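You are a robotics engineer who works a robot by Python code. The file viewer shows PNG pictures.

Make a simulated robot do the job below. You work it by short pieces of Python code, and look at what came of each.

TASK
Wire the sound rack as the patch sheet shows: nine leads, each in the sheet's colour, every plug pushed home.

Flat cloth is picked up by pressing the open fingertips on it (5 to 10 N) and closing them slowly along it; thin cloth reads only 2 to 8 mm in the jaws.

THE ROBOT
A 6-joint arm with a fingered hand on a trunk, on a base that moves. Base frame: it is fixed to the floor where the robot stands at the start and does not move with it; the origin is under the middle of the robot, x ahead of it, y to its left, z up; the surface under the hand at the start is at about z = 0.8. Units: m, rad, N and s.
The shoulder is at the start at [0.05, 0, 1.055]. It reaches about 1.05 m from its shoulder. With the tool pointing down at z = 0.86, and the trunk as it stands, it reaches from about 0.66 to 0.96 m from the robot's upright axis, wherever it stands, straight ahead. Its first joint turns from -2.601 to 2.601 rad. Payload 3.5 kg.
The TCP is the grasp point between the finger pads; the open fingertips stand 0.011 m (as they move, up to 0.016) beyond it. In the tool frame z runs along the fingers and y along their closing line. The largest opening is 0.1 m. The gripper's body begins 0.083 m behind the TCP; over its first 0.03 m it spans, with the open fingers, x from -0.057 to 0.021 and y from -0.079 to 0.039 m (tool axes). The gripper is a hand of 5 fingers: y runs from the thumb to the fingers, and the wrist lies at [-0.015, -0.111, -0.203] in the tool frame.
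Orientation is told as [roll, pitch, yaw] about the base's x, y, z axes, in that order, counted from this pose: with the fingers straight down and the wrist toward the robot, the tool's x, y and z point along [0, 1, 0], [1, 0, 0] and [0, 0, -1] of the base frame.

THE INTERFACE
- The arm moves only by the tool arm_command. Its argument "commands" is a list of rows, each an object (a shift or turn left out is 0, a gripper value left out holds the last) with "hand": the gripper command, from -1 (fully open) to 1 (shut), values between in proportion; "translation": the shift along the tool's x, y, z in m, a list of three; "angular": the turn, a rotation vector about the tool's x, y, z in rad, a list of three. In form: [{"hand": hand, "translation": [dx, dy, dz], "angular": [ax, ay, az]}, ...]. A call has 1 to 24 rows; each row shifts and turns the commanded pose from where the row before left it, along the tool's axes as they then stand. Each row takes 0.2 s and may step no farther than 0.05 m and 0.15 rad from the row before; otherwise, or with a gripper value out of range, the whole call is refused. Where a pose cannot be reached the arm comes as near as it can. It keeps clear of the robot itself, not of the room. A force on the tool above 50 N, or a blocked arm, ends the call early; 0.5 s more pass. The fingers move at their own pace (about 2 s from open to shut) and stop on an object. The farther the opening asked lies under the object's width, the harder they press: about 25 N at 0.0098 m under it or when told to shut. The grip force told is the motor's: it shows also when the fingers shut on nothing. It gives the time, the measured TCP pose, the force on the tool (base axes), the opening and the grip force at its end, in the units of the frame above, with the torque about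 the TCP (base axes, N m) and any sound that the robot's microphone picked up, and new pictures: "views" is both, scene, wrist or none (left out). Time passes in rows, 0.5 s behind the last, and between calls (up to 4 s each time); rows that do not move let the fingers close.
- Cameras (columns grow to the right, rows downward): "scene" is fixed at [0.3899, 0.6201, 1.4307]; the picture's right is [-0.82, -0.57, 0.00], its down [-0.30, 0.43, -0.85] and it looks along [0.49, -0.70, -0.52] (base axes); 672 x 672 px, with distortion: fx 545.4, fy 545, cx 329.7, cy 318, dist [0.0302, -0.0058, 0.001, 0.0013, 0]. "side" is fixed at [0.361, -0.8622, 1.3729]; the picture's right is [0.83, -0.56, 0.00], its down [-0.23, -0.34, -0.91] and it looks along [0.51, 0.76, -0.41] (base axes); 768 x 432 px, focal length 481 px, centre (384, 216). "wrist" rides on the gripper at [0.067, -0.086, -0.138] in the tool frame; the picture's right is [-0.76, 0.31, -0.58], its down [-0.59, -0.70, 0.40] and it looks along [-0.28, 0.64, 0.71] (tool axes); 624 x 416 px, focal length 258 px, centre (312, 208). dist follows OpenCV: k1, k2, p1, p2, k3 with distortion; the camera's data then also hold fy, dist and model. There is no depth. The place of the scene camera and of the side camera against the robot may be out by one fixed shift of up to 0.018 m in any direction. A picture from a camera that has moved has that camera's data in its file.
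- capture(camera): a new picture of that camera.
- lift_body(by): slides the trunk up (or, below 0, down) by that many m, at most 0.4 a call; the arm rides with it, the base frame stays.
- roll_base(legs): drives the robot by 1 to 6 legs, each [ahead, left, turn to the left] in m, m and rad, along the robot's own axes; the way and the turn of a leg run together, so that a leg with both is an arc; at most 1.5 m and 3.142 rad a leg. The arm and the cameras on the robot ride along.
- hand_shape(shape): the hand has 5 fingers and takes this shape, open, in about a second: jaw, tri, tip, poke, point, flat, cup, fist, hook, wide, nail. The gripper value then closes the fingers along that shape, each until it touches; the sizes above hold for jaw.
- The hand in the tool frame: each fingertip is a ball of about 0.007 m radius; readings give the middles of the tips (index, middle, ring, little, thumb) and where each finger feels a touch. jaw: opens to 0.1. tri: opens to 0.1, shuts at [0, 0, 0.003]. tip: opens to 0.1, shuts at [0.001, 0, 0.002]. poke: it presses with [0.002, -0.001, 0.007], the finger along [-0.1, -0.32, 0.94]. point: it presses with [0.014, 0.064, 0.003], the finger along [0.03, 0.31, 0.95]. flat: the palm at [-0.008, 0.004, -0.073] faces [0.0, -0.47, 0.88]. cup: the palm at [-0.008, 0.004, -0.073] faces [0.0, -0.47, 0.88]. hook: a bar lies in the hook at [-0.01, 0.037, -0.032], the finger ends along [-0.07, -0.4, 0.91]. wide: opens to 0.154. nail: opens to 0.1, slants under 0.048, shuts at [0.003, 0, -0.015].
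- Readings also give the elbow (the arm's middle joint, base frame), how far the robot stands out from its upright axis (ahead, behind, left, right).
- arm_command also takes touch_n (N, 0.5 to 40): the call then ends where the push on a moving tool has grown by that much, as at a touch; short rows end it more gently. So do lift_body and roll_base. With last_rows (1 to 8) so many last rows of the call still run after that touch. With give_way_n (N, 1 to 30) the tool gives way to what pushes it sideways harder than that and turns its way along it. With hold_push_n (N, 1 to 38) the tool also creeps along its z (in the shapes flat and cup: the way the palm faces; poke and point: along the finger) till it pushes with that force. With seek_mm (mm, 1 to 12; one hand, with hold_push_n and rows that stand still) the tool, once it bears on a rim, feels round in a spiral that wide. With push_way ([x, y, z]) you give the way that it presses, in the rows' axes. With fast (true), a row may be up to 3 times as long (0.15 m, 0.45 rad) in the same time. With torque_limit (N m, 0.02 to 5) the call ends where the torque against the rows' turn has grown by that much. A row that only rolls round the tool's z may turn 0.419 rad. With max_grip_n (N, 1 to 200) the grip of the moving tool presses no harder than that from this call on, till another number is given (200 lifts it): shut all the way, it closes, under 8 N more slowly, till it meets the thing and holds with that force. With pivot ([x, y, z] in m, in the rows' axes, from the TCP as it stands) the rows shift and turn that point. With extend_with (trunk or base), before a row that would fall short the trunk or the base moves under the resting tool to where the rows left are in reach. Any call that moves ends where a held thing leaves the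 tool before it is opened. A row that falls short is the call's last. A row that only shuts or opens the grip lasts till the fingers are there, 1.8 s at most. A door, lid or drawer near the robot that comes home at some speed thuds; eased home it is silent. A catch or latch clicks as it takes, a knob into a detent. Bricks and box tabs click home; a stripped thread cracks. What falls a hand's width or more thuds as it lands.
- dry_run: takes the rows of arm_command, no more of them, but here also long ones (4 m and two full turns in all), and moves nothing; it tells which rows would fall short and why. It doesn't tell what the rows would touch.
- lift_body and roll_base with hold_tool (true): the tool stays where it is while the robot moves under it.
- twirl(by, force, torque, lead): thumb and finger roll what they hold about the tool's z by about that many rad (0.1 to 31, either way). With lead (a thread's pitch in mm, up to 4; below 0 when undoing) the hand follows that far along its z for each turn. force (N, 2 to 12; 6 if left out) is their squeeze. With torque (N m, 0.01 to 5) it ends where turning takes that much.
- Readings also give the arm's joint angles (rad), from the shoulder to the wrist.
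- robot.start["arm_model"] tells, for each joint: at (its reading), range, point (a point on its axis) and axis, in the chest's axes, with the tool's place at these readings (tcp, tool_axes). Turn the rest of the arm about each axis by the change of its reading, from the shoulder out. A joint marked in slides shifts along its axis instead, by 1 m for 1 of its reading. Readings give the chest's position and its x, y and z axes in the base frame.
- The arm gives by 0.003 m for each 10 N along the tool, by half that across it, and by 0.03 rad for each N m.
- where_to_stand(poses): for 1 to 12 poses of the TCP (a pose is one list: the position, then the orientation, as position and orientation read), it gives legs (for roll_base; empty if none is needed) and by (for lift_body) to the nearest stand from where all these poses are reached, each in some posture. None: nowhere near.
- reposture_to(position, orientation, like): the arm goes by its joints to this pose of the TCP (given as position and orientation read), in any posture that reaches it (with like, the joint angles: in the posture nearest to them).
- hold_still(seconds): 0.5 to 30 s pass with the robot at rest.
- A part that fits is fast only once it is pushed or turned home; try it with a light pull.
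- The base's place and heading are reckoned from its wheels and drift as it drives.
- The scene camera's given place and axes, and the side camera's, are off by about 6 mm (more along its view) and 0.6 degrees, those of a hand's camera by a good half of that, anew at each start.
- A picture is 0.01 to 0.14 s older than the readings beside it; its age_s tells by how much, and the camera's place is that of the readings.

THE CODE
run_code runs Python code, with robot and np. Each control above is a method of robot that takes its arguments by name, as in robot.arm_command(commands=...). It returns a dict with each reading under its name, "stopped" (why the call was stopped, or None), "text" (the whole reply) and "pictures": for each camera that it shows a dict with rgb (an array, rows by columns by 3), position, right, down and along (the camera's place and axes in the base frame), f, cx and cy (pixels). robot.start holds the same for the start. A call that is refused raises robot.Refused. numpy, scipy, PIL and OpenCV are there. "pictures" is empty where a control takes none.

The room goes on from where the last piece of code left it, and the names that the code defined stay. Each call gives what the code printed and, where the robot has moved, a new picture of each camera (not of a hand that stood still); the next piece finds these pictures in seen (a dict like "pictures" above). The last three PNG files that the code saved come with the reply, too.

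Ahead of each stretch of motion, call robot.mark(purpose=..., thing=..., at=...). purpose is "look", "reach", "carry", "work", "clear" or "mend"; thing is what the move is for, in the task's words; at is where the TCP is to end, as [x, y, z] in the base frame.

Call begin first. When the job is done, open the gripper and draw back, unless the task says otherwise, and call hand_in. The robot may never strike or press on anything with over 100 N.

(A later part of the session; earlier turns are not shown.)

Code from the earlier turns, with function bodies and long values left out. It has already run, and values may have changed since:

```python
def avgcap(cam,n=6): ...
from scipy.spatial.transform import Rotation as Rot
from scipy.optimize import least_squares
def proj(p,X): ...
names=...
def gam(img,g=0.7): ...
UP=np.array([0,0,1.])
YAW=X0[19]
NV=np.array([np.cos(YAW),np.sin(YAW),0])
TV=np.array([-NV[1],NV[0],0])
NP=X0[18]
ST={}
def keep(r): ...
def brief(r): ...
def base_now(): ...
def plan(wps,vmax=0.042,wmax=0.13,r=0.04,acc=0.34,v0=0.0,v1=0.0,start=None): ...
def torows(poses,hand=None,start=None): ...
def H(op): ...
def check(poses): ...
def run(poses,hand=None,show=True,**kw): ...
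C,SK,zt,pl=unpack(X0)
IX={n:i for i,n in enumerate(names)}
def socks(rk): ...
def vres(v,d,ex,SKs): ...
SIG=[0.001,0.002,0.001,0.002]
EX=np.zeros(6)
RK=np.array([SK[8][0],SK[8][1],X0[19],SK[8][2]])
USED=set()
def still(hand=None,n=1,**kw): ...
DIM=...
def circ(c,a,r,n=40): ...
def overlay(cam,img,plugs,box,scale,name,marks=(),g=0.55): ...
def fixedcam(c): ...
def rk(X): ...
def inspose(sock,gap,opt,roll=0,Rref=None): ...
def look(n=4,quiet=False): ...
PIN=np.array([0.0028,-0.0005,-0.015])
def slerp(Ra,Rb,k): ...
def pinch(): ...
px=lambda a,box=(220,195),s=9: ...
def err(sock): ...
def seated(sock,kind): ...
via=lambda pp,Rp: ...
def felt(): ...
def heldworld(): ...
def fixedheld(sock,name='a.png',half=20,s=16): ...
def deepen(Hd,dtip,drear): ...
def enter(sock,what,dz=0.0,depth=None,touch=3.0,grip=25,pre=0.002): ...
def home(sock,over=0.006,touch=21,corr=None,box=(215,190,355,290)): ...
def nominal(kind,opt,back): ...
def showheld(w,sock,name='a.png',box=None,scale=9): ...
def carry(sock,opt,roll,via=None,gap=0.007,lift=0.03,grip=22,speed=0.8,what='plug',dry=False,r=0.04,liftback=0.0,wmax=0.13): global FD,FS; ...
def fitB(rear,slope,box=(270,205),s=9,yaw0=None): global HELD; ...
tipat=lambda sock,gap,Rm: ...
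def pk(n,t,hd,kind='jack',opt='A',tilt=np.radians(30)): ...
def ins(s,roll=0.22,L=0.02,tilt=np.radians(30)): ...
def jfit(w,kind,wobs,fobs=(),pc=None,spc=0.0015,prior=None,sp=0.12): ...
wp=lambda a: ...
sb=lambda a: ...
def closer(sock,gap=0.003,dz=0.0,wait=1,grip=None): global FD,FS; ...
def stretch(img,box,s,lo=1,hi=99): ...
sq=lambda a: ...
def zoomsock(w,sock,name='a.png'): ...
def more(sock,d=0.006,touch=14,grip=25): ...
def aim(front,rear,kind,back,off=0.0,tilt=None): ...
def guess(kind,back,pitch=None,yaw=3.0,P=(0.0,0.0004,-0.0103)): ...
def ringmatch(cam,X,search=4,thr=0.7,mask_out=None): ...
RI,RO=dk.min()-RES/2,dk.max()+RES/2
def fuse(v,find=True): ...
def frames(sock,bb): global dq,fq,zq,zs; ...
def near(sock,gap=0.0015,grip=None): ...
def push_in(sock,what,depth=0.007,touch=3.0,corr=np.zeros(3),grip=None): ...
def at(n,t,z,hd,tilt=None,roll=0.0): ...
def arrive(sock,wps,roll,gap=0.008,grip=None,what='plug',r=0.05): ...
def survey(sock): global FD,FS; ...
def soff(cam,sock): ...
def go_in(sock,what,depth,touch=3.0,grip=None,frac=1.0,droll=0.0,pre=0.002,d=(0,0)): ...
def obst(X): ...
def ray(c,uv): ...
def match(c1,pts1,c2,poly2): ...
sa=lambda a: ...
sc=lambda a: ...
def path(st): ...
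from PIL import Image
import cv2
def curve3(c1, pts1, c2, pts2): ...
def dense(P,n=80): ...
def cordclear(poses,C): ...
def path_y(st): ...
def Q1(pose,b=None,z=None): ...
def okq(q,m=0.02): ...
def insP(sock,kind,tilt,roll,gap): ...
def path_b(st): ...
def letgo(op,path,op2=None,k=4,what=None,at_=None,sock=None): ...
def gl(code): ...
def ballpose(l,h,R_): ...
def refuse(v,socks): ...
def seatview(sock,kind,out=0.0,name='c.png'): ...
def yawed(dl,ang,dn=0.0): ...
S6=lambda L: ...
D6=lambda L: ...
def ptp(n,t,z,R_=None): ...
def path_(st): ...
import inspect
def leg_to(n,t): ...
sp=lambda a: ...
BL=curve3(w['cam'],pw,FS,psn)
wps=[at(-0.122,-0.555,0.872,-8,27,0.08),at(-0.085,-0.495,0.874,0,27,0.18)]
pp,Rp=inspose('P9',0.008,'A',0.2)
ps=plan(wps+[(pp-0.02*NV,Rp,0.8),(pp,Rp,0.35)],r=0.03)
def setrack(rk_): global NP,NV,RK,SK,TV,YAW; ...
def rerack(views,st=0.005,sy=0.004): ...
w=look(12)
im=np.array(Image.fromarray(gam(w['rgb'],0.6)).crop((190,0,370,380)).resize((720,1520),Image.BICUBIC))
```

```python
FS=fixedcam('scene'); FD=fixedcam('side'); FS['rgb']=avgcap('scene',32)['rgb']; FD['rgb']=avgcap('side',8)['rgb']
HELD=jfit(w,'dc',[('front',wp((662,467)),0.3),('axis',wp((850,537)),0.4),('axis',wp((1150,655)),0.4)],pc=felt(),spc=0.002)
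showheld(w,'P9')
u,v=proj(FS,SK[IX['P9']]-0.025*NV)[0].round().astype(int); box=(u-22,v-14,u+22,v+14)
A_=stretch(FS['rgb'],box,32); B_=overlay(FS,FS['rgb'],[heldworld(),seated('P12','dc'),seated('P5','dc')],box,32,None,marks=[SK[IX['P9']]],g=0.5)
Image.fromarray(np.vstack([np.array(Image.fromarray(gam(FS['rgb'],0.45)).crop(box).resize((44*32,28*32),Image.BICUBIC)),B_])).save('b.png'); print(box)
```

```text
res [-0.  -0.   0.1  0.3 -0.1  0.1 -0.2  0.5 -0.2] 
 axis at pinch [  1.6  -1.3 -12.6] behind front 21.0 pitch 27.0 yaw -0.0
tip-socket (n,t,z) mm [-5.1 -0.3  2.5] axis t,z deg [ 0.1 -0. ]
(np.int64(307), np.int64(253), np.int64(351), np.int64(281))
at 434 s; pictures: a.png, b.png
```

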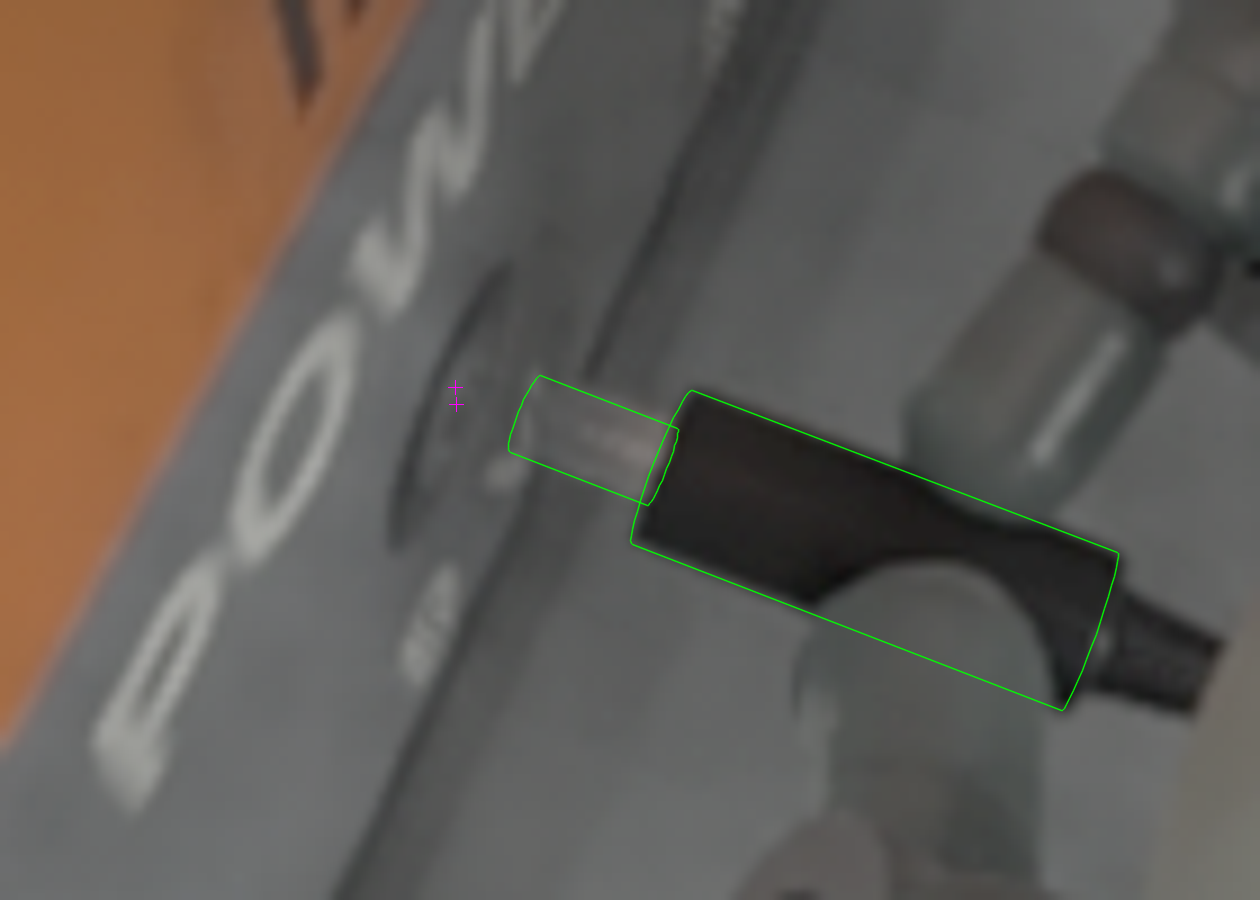

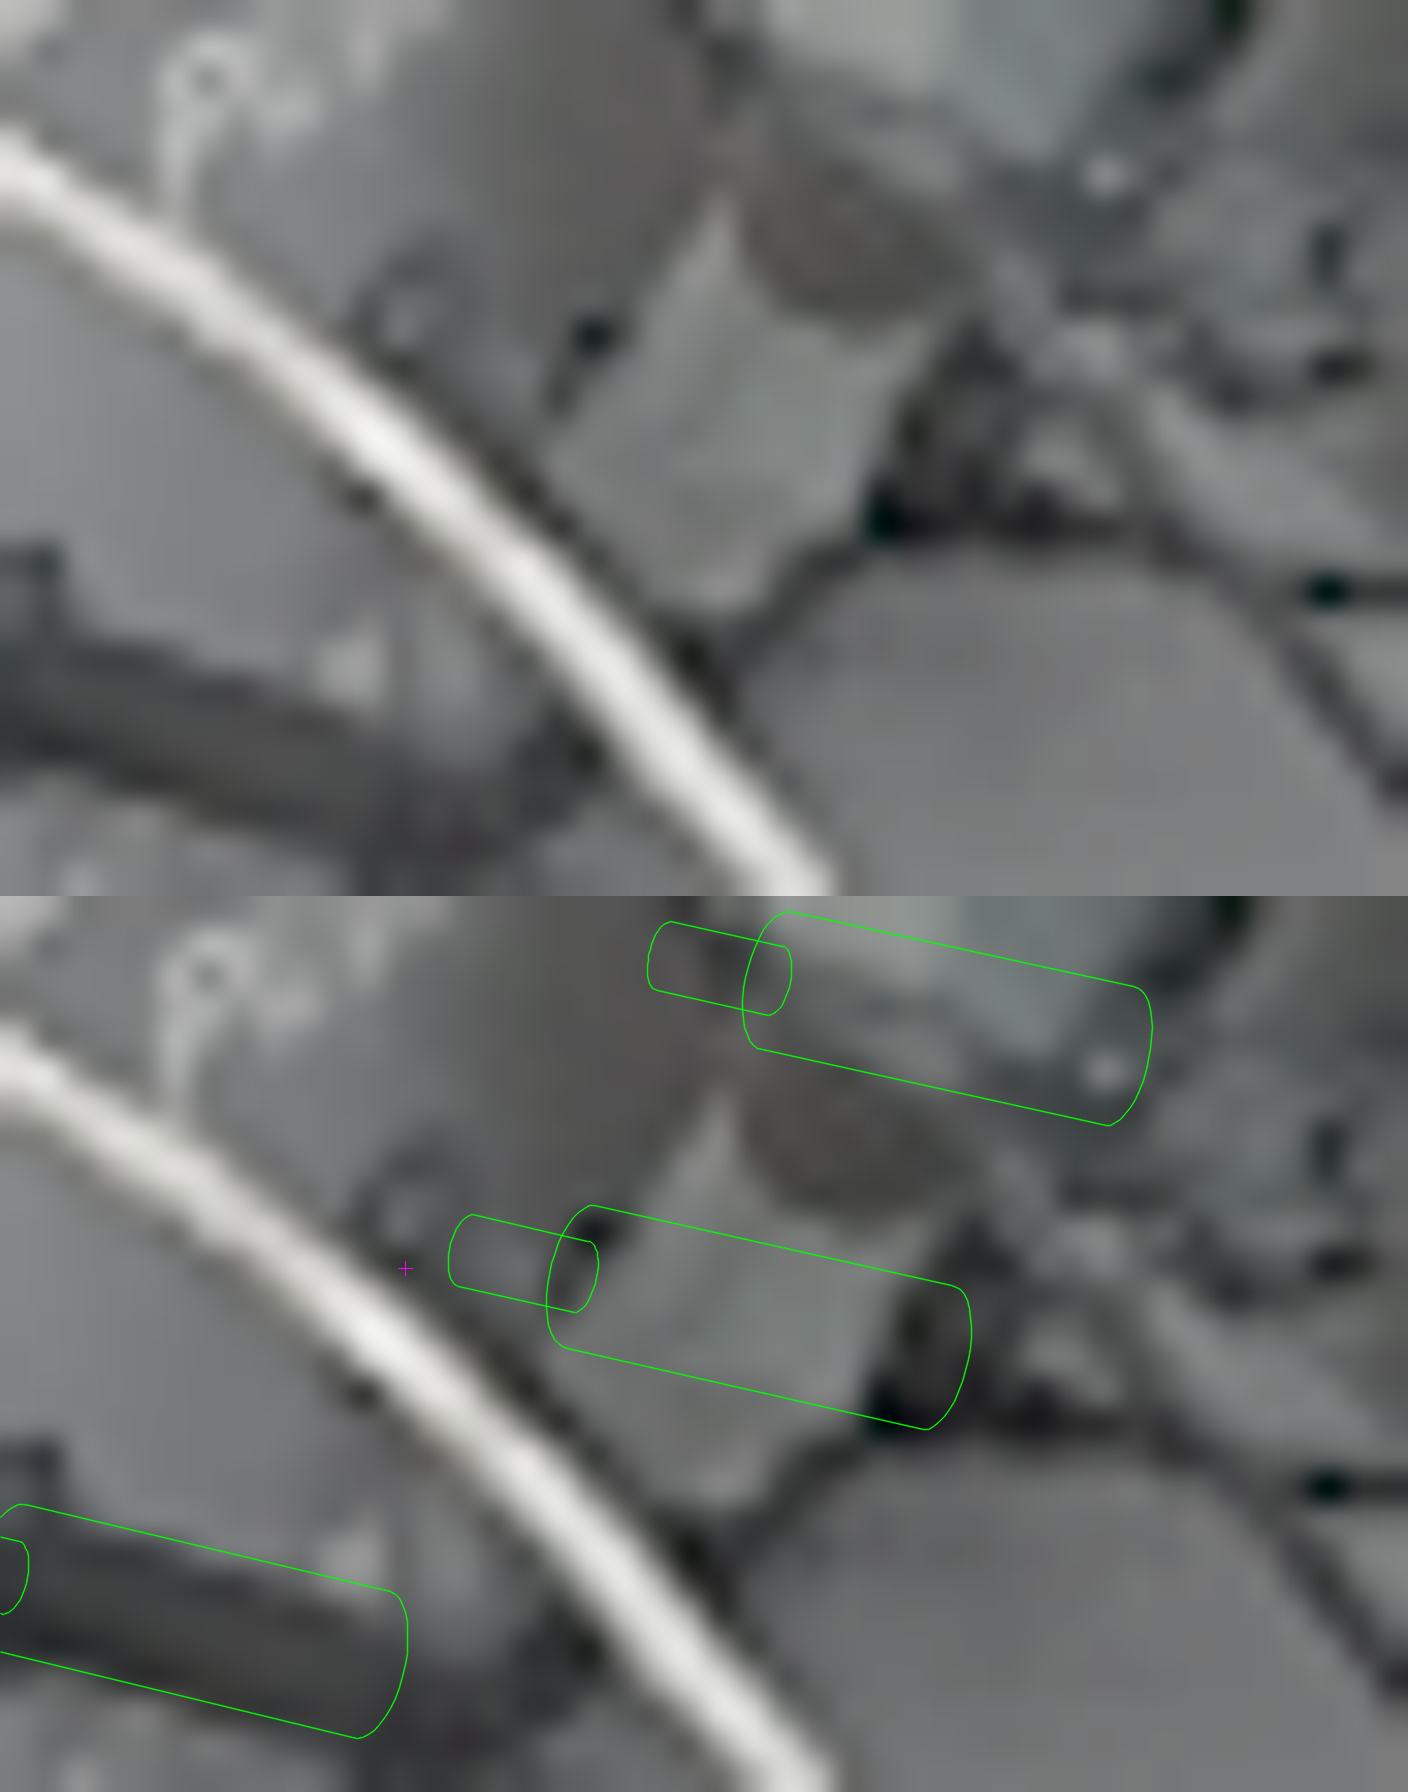

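```python
w,e,r=go_in('P9',"third black lead's plug into POWER 9 V",0.006,3.0)
```

```text
8 rows; clear {'rack': (0.005, 'cam'), 'sheet': (0.014, 'cam'), 'table': (0.044, 'ringp'), 'plugs': (0.004, 'idxpip')} slide 0.233..0.250 q5 -0.92..-0.91 |q4| 0.41 |q6| 1.65 dq 0.01
time: 436.3 | position: [1.0824, -0.354, 0.8386] | orientation: [0.475, 0.208, -1.449] | contact_force: [-1.3, 0.9, 0.5] | wrist_torque: [-0.01, -0.01, 0.02] | opening: 0.0036 | finger_force: 9.2 | fingertips: [[0.0033, 0.0086, -0.0154], [-0.0081, -0.0164, -0.049], [-0.0225, -0.0193, -0.055], [-0.0329, -0.0166, -0.0616], [0.0034, -0.0108, -0.0147]] | touch: [[0.0033, 0.0052, -0.0133], -, -, -, [0.0049, -0.0061, -0.008]] | joint angles: [0.173, 1.4, 0.0, 0.239, -0.407, -0.909, 1.639] | joints allow a turn about the tool's z of: [1.047, -0.698] | stopped in row 7: the force on the tool changed by as much as was asked; the commanded pose now lies on the row's line, as far along as the tool got
   off target mm [-2.5 -0.5 -1. ] rad [ 0.002 -0.003  0.003]
look: socks ['HS_IN'] d [-0.9  0.6 -0.  -1.3  1.7  0.1] res [0.01]
entered [ 2.5  0.6 -1. ]
tip-socket (n,t,z) mm [ 2.5  0.6 -1. ] axis t,z deg [0.2 0.1]
at 436 s; pictures: scene, wrist, side, a.png
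```

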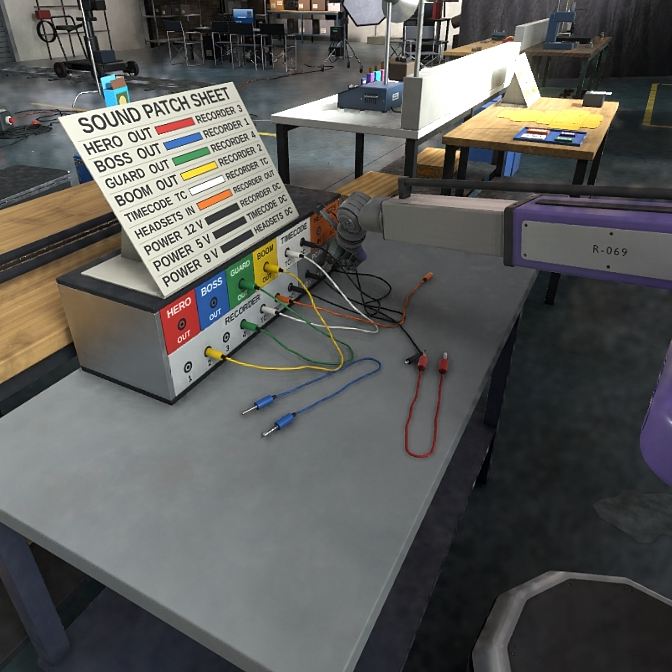

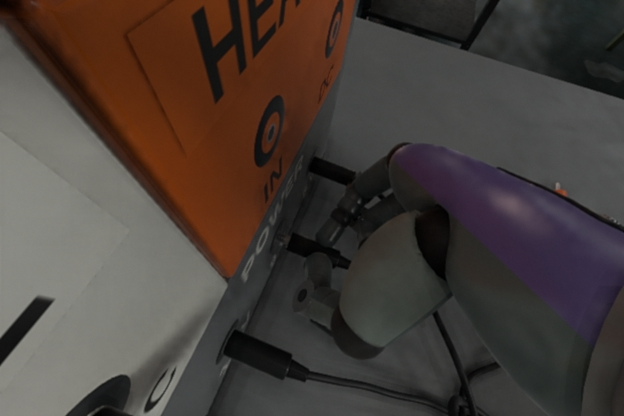

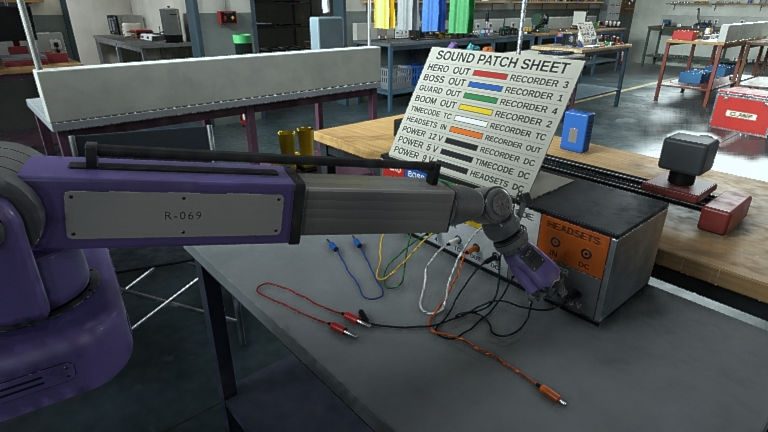

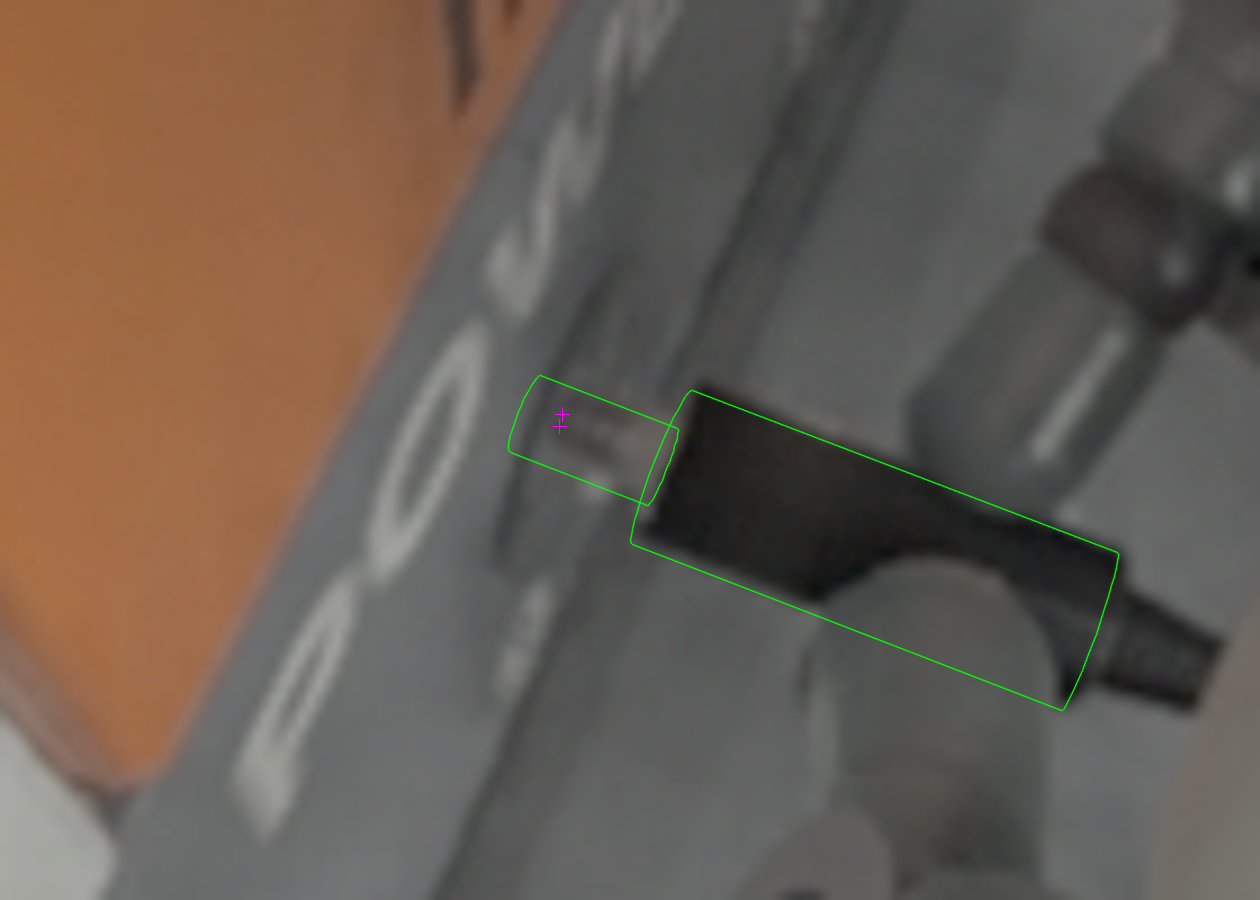

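```python
def home2(sock,over=0.008,touch=20,corr=np.zeros(3),grip=22,box=(215,190,355,290),step=0.004):
    D=DIM[HELD['kind']]; e=err(sock); rest=D['pin']-e[0]+over; n=max(3,int(np.ceil(rest/step)))
    ps=[(ST['p']+corr*min(1,(i+1)/1.5)+rest*NV*(i+1)/n,ST['R']) for i in range(n)]
    r=run(ps,1.0,touch_n=touch,max_grip_n=grip)
    if 'snap' in r['text']: USED.add(sock)
    w=look(6); print('tip-socket',(err(sock)*1000).round(1))
    overlay(w['cam'],w['rgb'],[seated(sock,HELD['kind'])],box,7,'a.png')
    return w,r
w,r=home2('P9',over=0.007,touch=18,corr=0.0005*TV+0.0004*UP,grip=20)
```

```text
time: 437.6 | position: [1.0944, -0.3523, 0.8403] | orientation: [0.476, 0.206, -1.45] | contact_force: [-10.8, 0.4, 2.1] | wrist_torque: [-0.01, -0.06, 0.02] | opening: 0.0038 | finger_force: 19.6 | fingertips: [[0.0044, 0.0097, -0.0141], [-0.0081, -0.0164, -0.049], [-0.0225, -0.0193, -0.055], [-0.0329, -0.0166, -0.0616], [0.001, -0.0094, -0.0156]] | touch: [[0.0002, 0.007, -0.0089], -, -, -, [0.0012, -0.0048, -0.008]] | joint angles: [0.168, 1.403, 0.0, 0.251, -0.41, -0.916, 1.646] | joints allow a turn about the tool's z of: [0.873, -0.698]
   off target mm [-1.4 -1.1  1.3] rad [-0.001 -0.003 -0.001]
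look: socks [] d [-0.6  0.7 -0.3 -0.5  2.7 -1.1] res []
tip-socket [15.   0.8  0.5]
at 438 s; pictures: scene, wrist, side, a.png
```

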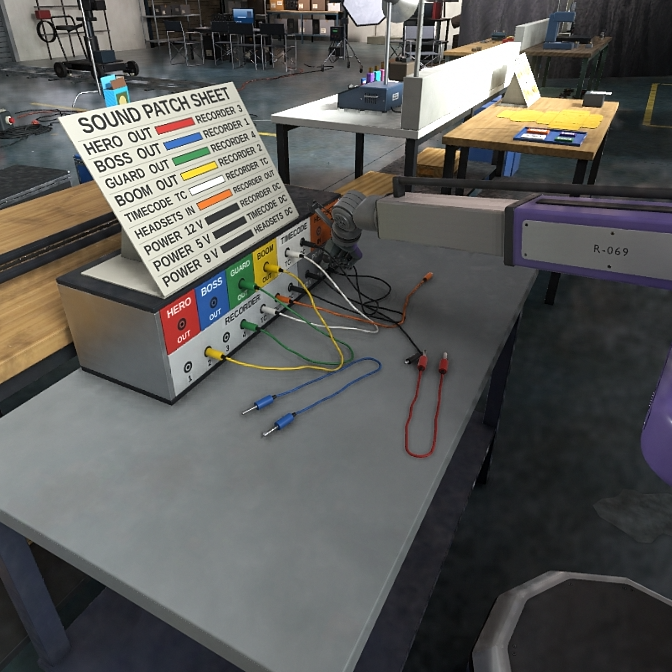

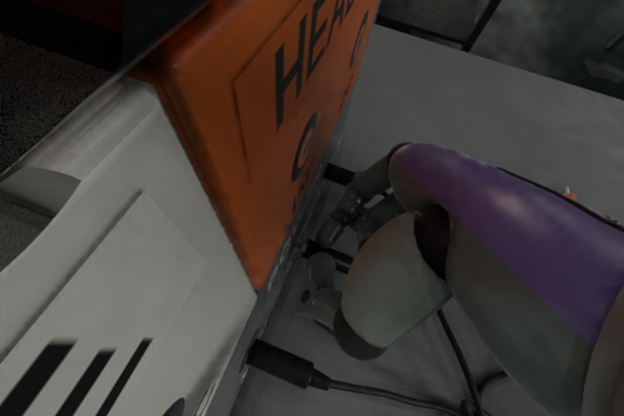

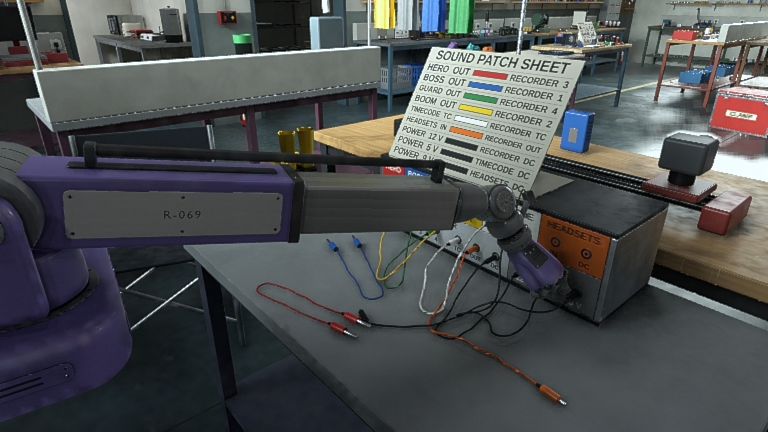

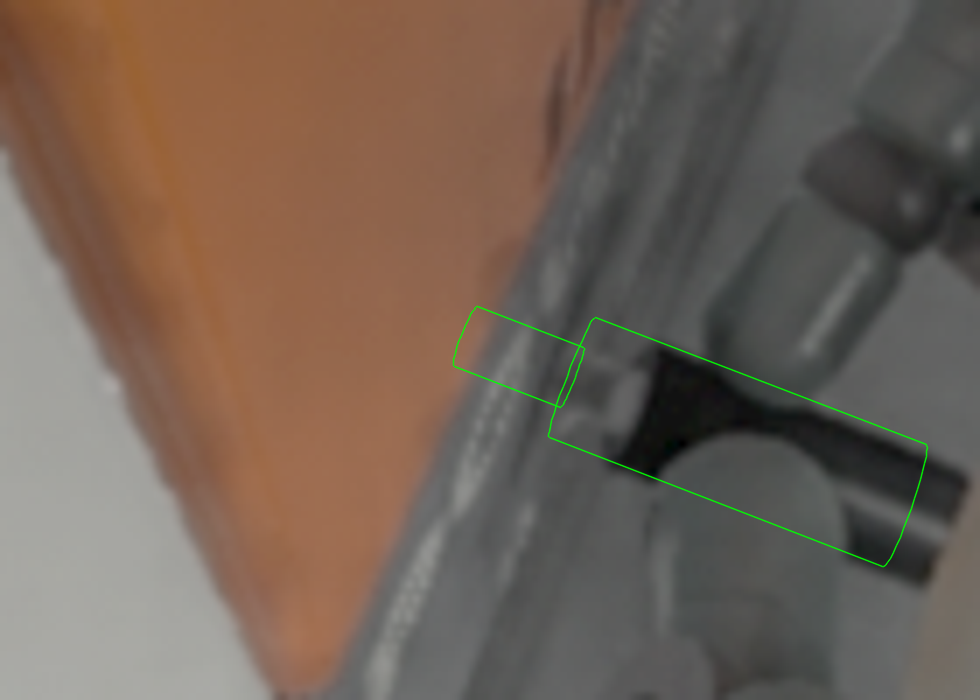

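```python
w=look(24); FS['rgb']=avgcap('scene',32)['rgb']
t_,a_,k_=seated('P9','dc')
overlay(w['cam'],w['rgb'],[(t_-0.006*NV,a_,k_),seated('P12','dc'),seated('P5','dc')],(235,150,375,400),5,'a.png',g=0.45)
u,v=proj(FS,SK[IX['P9']]-0.025*NV)[0].round().astype(int); box=(u-22,v-14,u+22,v+14)
B_=overlay(FS,FS['rgb'],[(t_-0.006*NV,a_,k_),seated('P12','dc')],box,32,None,marks=[SK[IX['P9']]],g=0.5)
Image.fromarray(np.vstack([np.array(Image.fromarray(gam(FS['rgb'],0.45)).crop(box).resize((44*32,28*32),Image.BICUBIC)),B_])).save('b.png')
print(rk(pinch())-rk(SK[IX['P9']]))
```

```text
look: socks [] d [-0.3  0.3 -0.1 -0.3  1.4 -0.5] res []
[-0.0162 -0.0001  0.0028]
at 438 s; pictures: a.png, b.png
```

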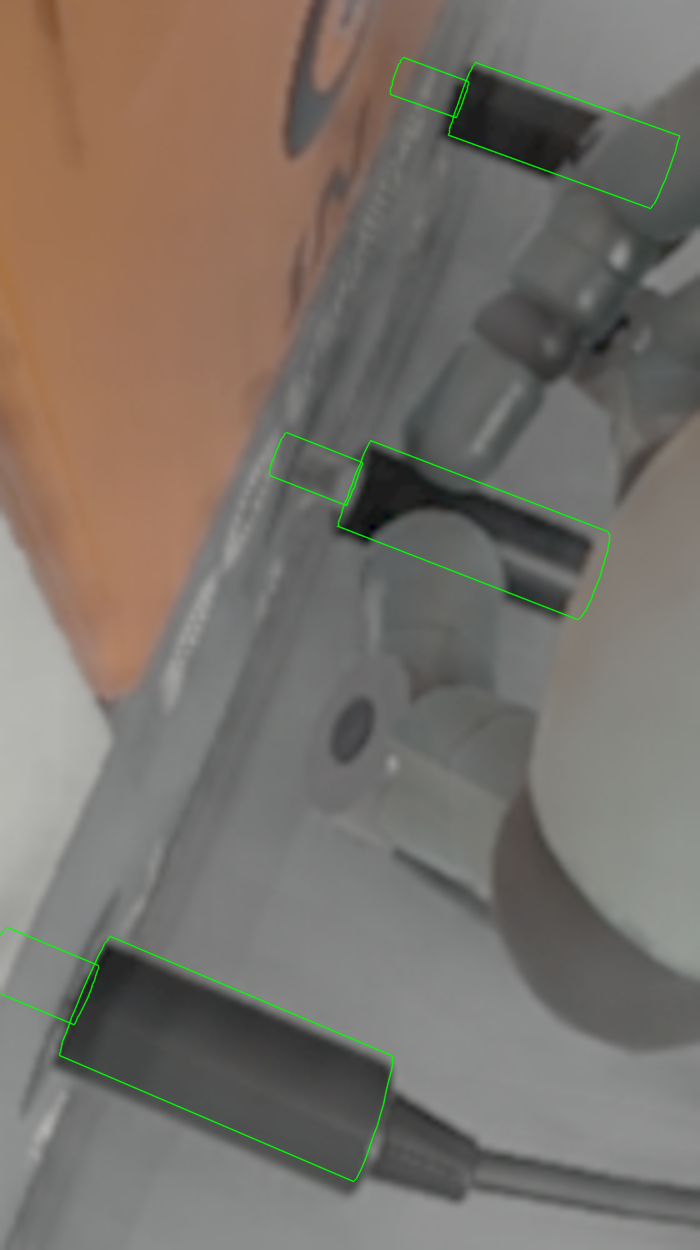

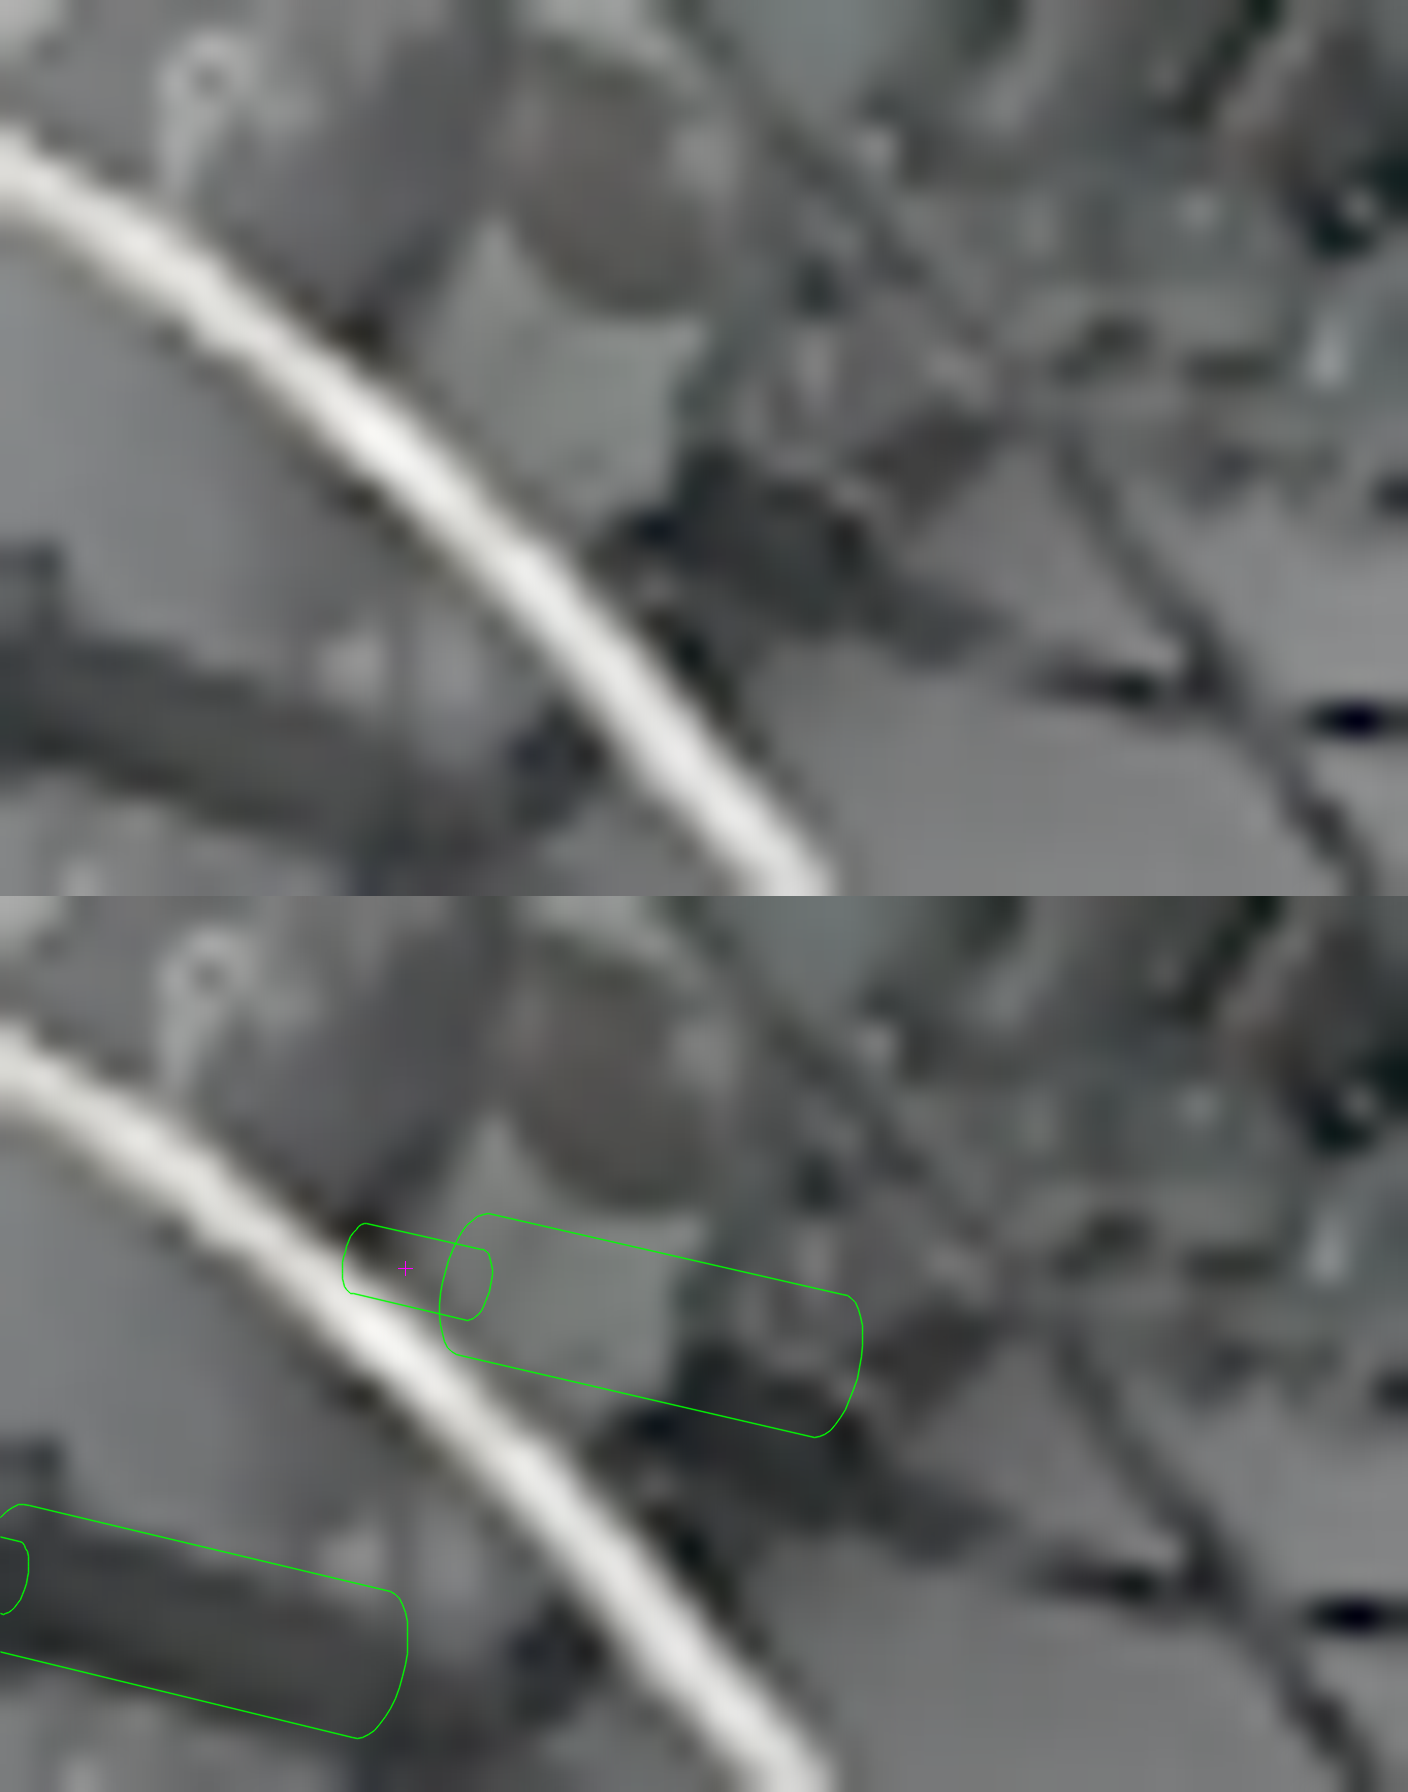

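```python
robot.mark(purpose="mend",thing="third black lead's plug in POWER 9 V",at=[float(x) for x in ST['p']-0.010*NV-0.006*UP])
rows=torows([(ST['p']-0.0024*NV+0.0008*UP,ST['R'])])+[{'hand':H(0.017)}]
r=keep(robot.arm_command(commands=rows)); brief(r)
w=look(24); FS['rgb']=avgcap('scene',32)['rgb']
overlay(w['cam'],w['rgb'],[(t_-0.006*NV,a_,k_),seated('P12','dc'),seated('P5','dc')],(235,150,375,400),5,'a.png',g=0.45)
B_=overlay(FS,FS['rgb'],[(t_-0.006*NV,a_,k_),seated('P12','dc')],box,32,None,marks=[SK[IX['P9']]],g=0.5)
Image.fromarray(B_).save('b.png')
print(rk(pinch())-rk(SK[IX['P9']]))
```

```text
time: 439.3 | position: [1.0962, -0.3519, 0.8394] | orientation: [0.475, 0.208, -1.45] | contact_force: [-0.1, 0.0, 0.3] | wrist_torque: [0.0, 0.03, 0.01] | opening: 0.0171 | finger_force: 0.1 | fingertips: [[0.0029, 0.0164, -0.0142], [-0.0094, -0.0131, -0.0354], [-0.0241, -0.0171, -0.0419], [-0.0321, -0.0156, -0.0501], [0.002, -0.0159, -0.015]] | joint angles: [0.169, 1.405, 0.0, 0.251, -0.407, -0.916, 1.642] | joints allow a turn about the tool's z of: [0.873, -0.698]
look: socks [] d [-0.5  0.1 -0.  -0.9  1.8  0.1] res []
[-0.0141 -0.0009  0.0022]
at 439 s; pictures: scene, wrist, side, a.png, b.png
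```

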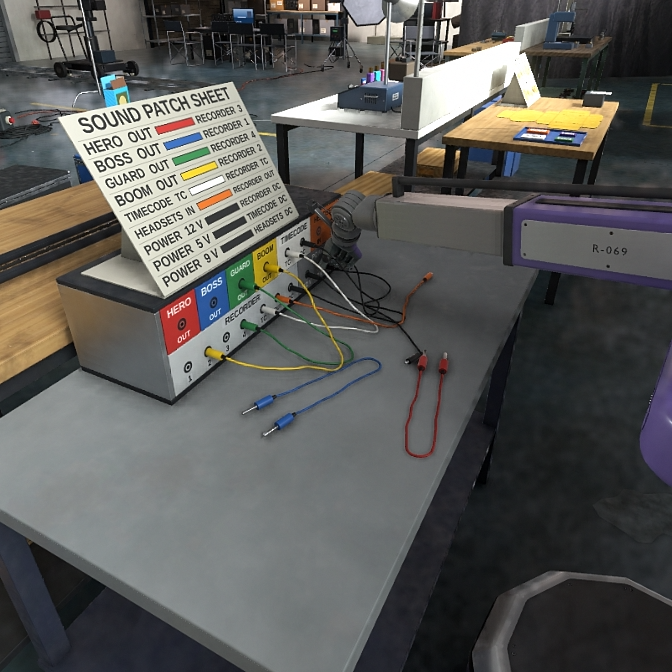

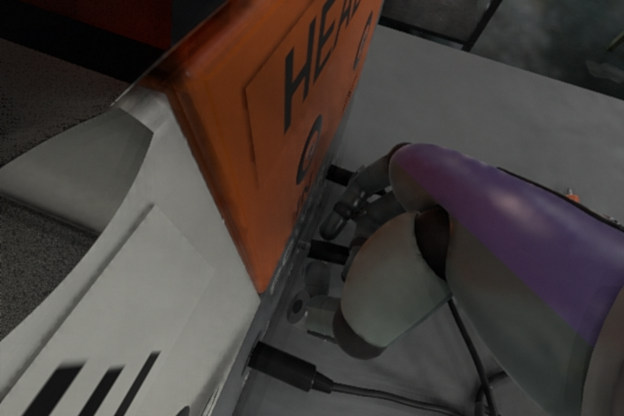

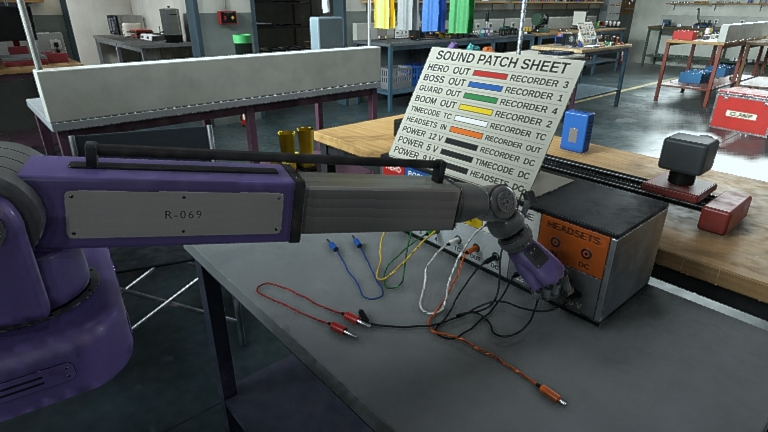

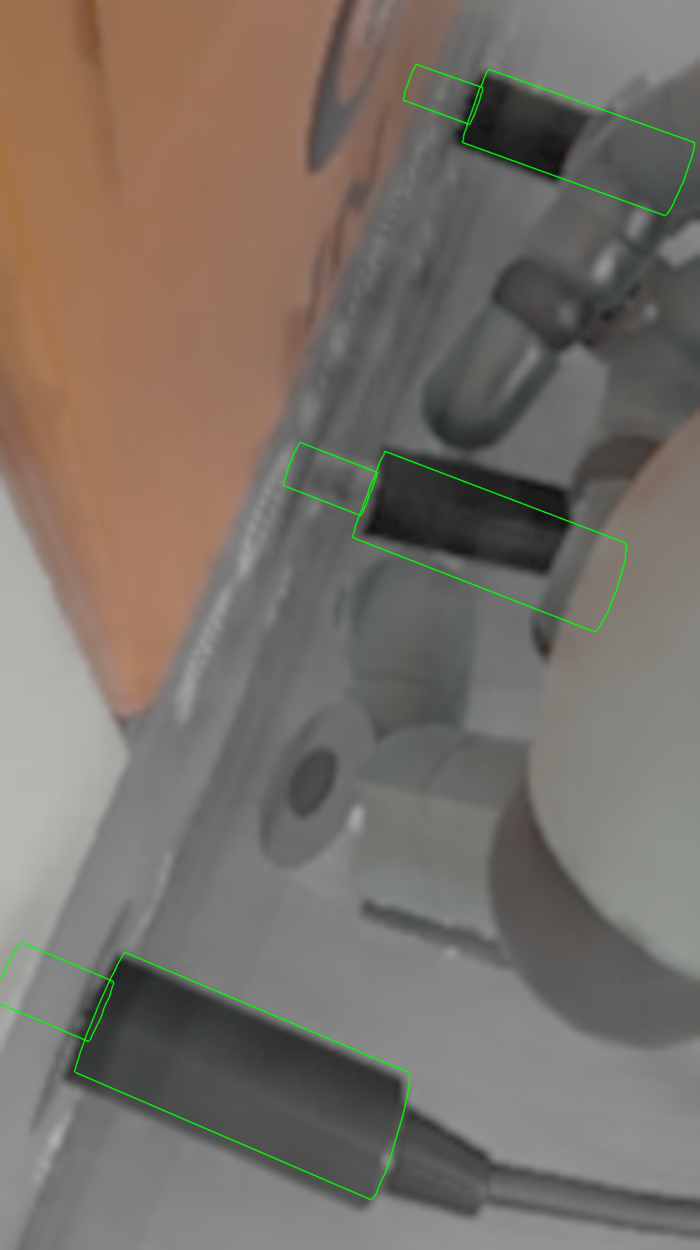

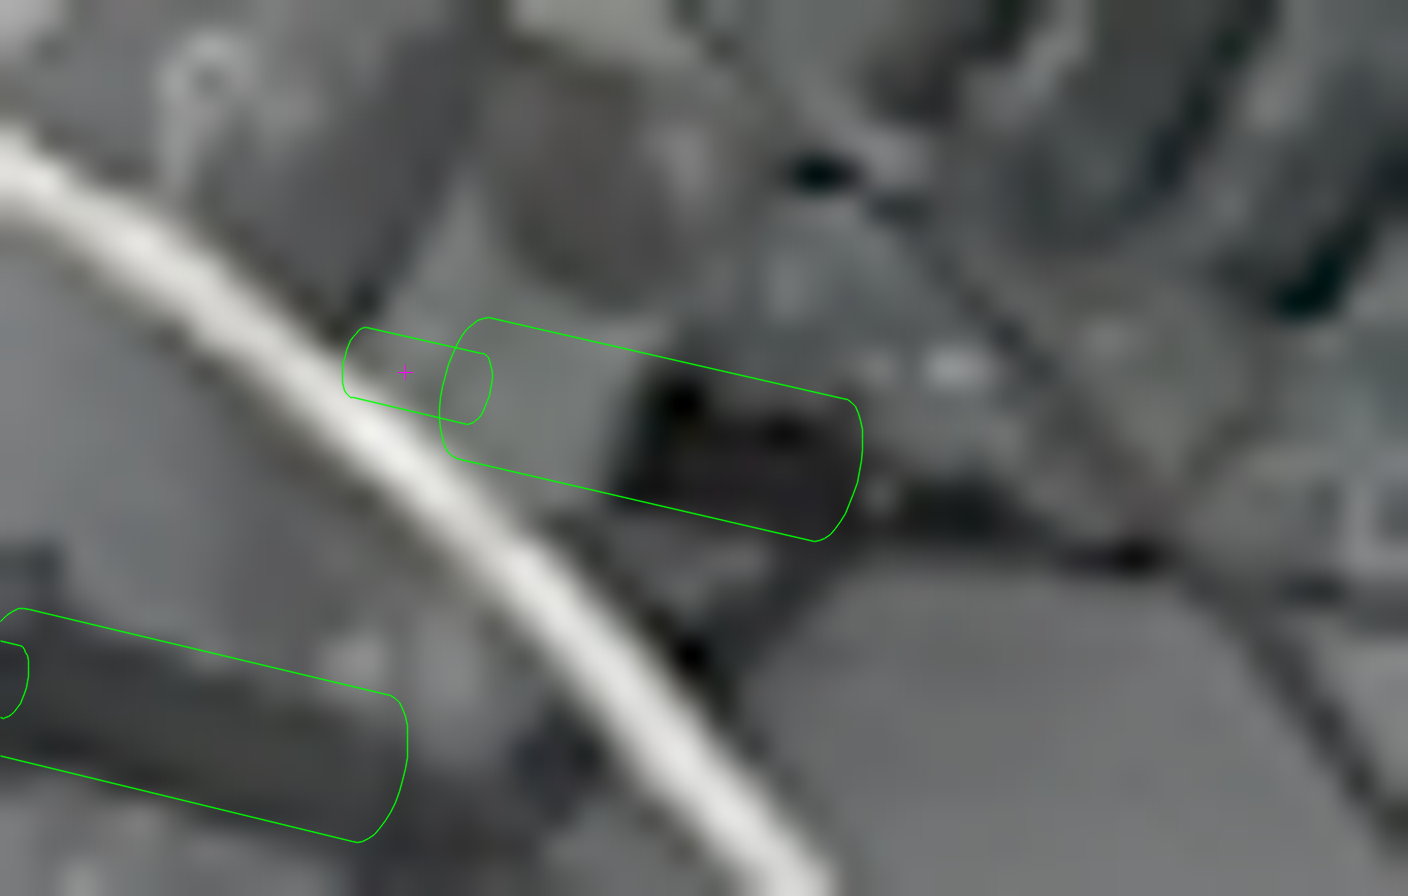

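```python
S9=SK[IX['P9']]
Rn=Rot.from_rotvec(NV*-0.07).as_matrix()@ST['R']
tg=lambda n,t,z,R_:(S9+n*NV+t*TV+z*UP-R_@PIN,R_)
ps=[tg(-0.020,-0.003,0.001,slerp(ST['R'],Rn,0.5)),tg(-0.0265,-0.0045,-0.002,Rn),tg(-0.0275,-0.0045,-0.004,Rn)]
check(ps+[tg(-0.016,0,0,Rn)])
r=run(ps); w=look(8,True); print(rk(pinch())-rk(S9))
overlay(w['cam'],w['rgb'],[(t_-0.006*NV,a_,k_)],(235,190,375,310),7,'b.png',g=0.45)
r=still(1.0,1,max_grip_n=8)
w=look(12); print(rk(pinch())-rk(S9),felt())
overlay(w['cam'],w['rgb'],[(t_-0.006*NV,a_,k_)],(235,190,375,310),7,'a.png',g=0.45)
```

```text
4 rows; clear {'rack': (0.0, 'cam'), 'sheet': (0.005, 'cam'), 'table': (0.039, 'ringp'), 'plugs': (0.0, 'idxpip')} slide 0.239..0.248 q5 -0.90..-0.89 |q4| 0.50 |q6| 1.69 dq 0.05
time: 440.4 | position: [1.0817, -0.3588, 0.8317] | orientation: [0.473, 0.139, -1.448] | contact_force: [-0.5, 0.7, -0.5] | wrist_torque: [0.01, -0.01, 0.03] | opening: 0.017 | finger_force: 0.0 | fingertips: [[0.0029, 0.0164, -0.0142], [-0.0085, -0.0117, -0.0333], [-0.0242, -0.0176, -0.0407], [-0.0328, -0.0157, -0.0491], [0.002, -0.0159, -0.015]] | joint angles: [0.164, 1.386, 0.0, 0.237, -0.496, -0.888, 1.682] | joints allow a turn about the tool's z of: [1.047, -0.698]
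   off target mm [-1.3 -0.8 -1.3] rad [0.002 0.    0.002]
[-0.0297 -0.0056 -0.0041]
time: 441.9 | position: [1.0815, -0.3585, 0.8318] | orientation: [0.473, 0.139, -1.448] | contact_force: [-0.5, 0.2, 0.3] | mean force: [-0.36, 0.35, 0.05] | wrist_torque: [0.02, -0.01, 0.02] | opening: 0.0069 | finger_force: 8.2 | fingertips: [[0.0043, 0.0098, -0.0151], [-0.008, -0.0152, -0.0404], [-0.0229, -0.019, -0.0475], [-0.031, -0.0185, -0.0566], [0.0017, -0.0123, -0.0156]] | touch: [[0.003, 0.0061, -0.0146], -, -, -, [0.004, -0.0071, -0.0144]] | joint angles: [0.164, 1.386, 0.0, 0.237, -0.494, -0.888, 1.682] | joints allow a turn about the tool's z of: [1.047, -0.698]
look: socks ['HS_IN'] d [-0.8 -0.6  1.2  0.5  0.8 -0.4] res [0.02]
[-0.0299 -0.0054 -0.004 ] [ 0.0035 -0.0005 -0.0145]
at 442 s; pictures: scene, wrist, side, b.png, a.png
```

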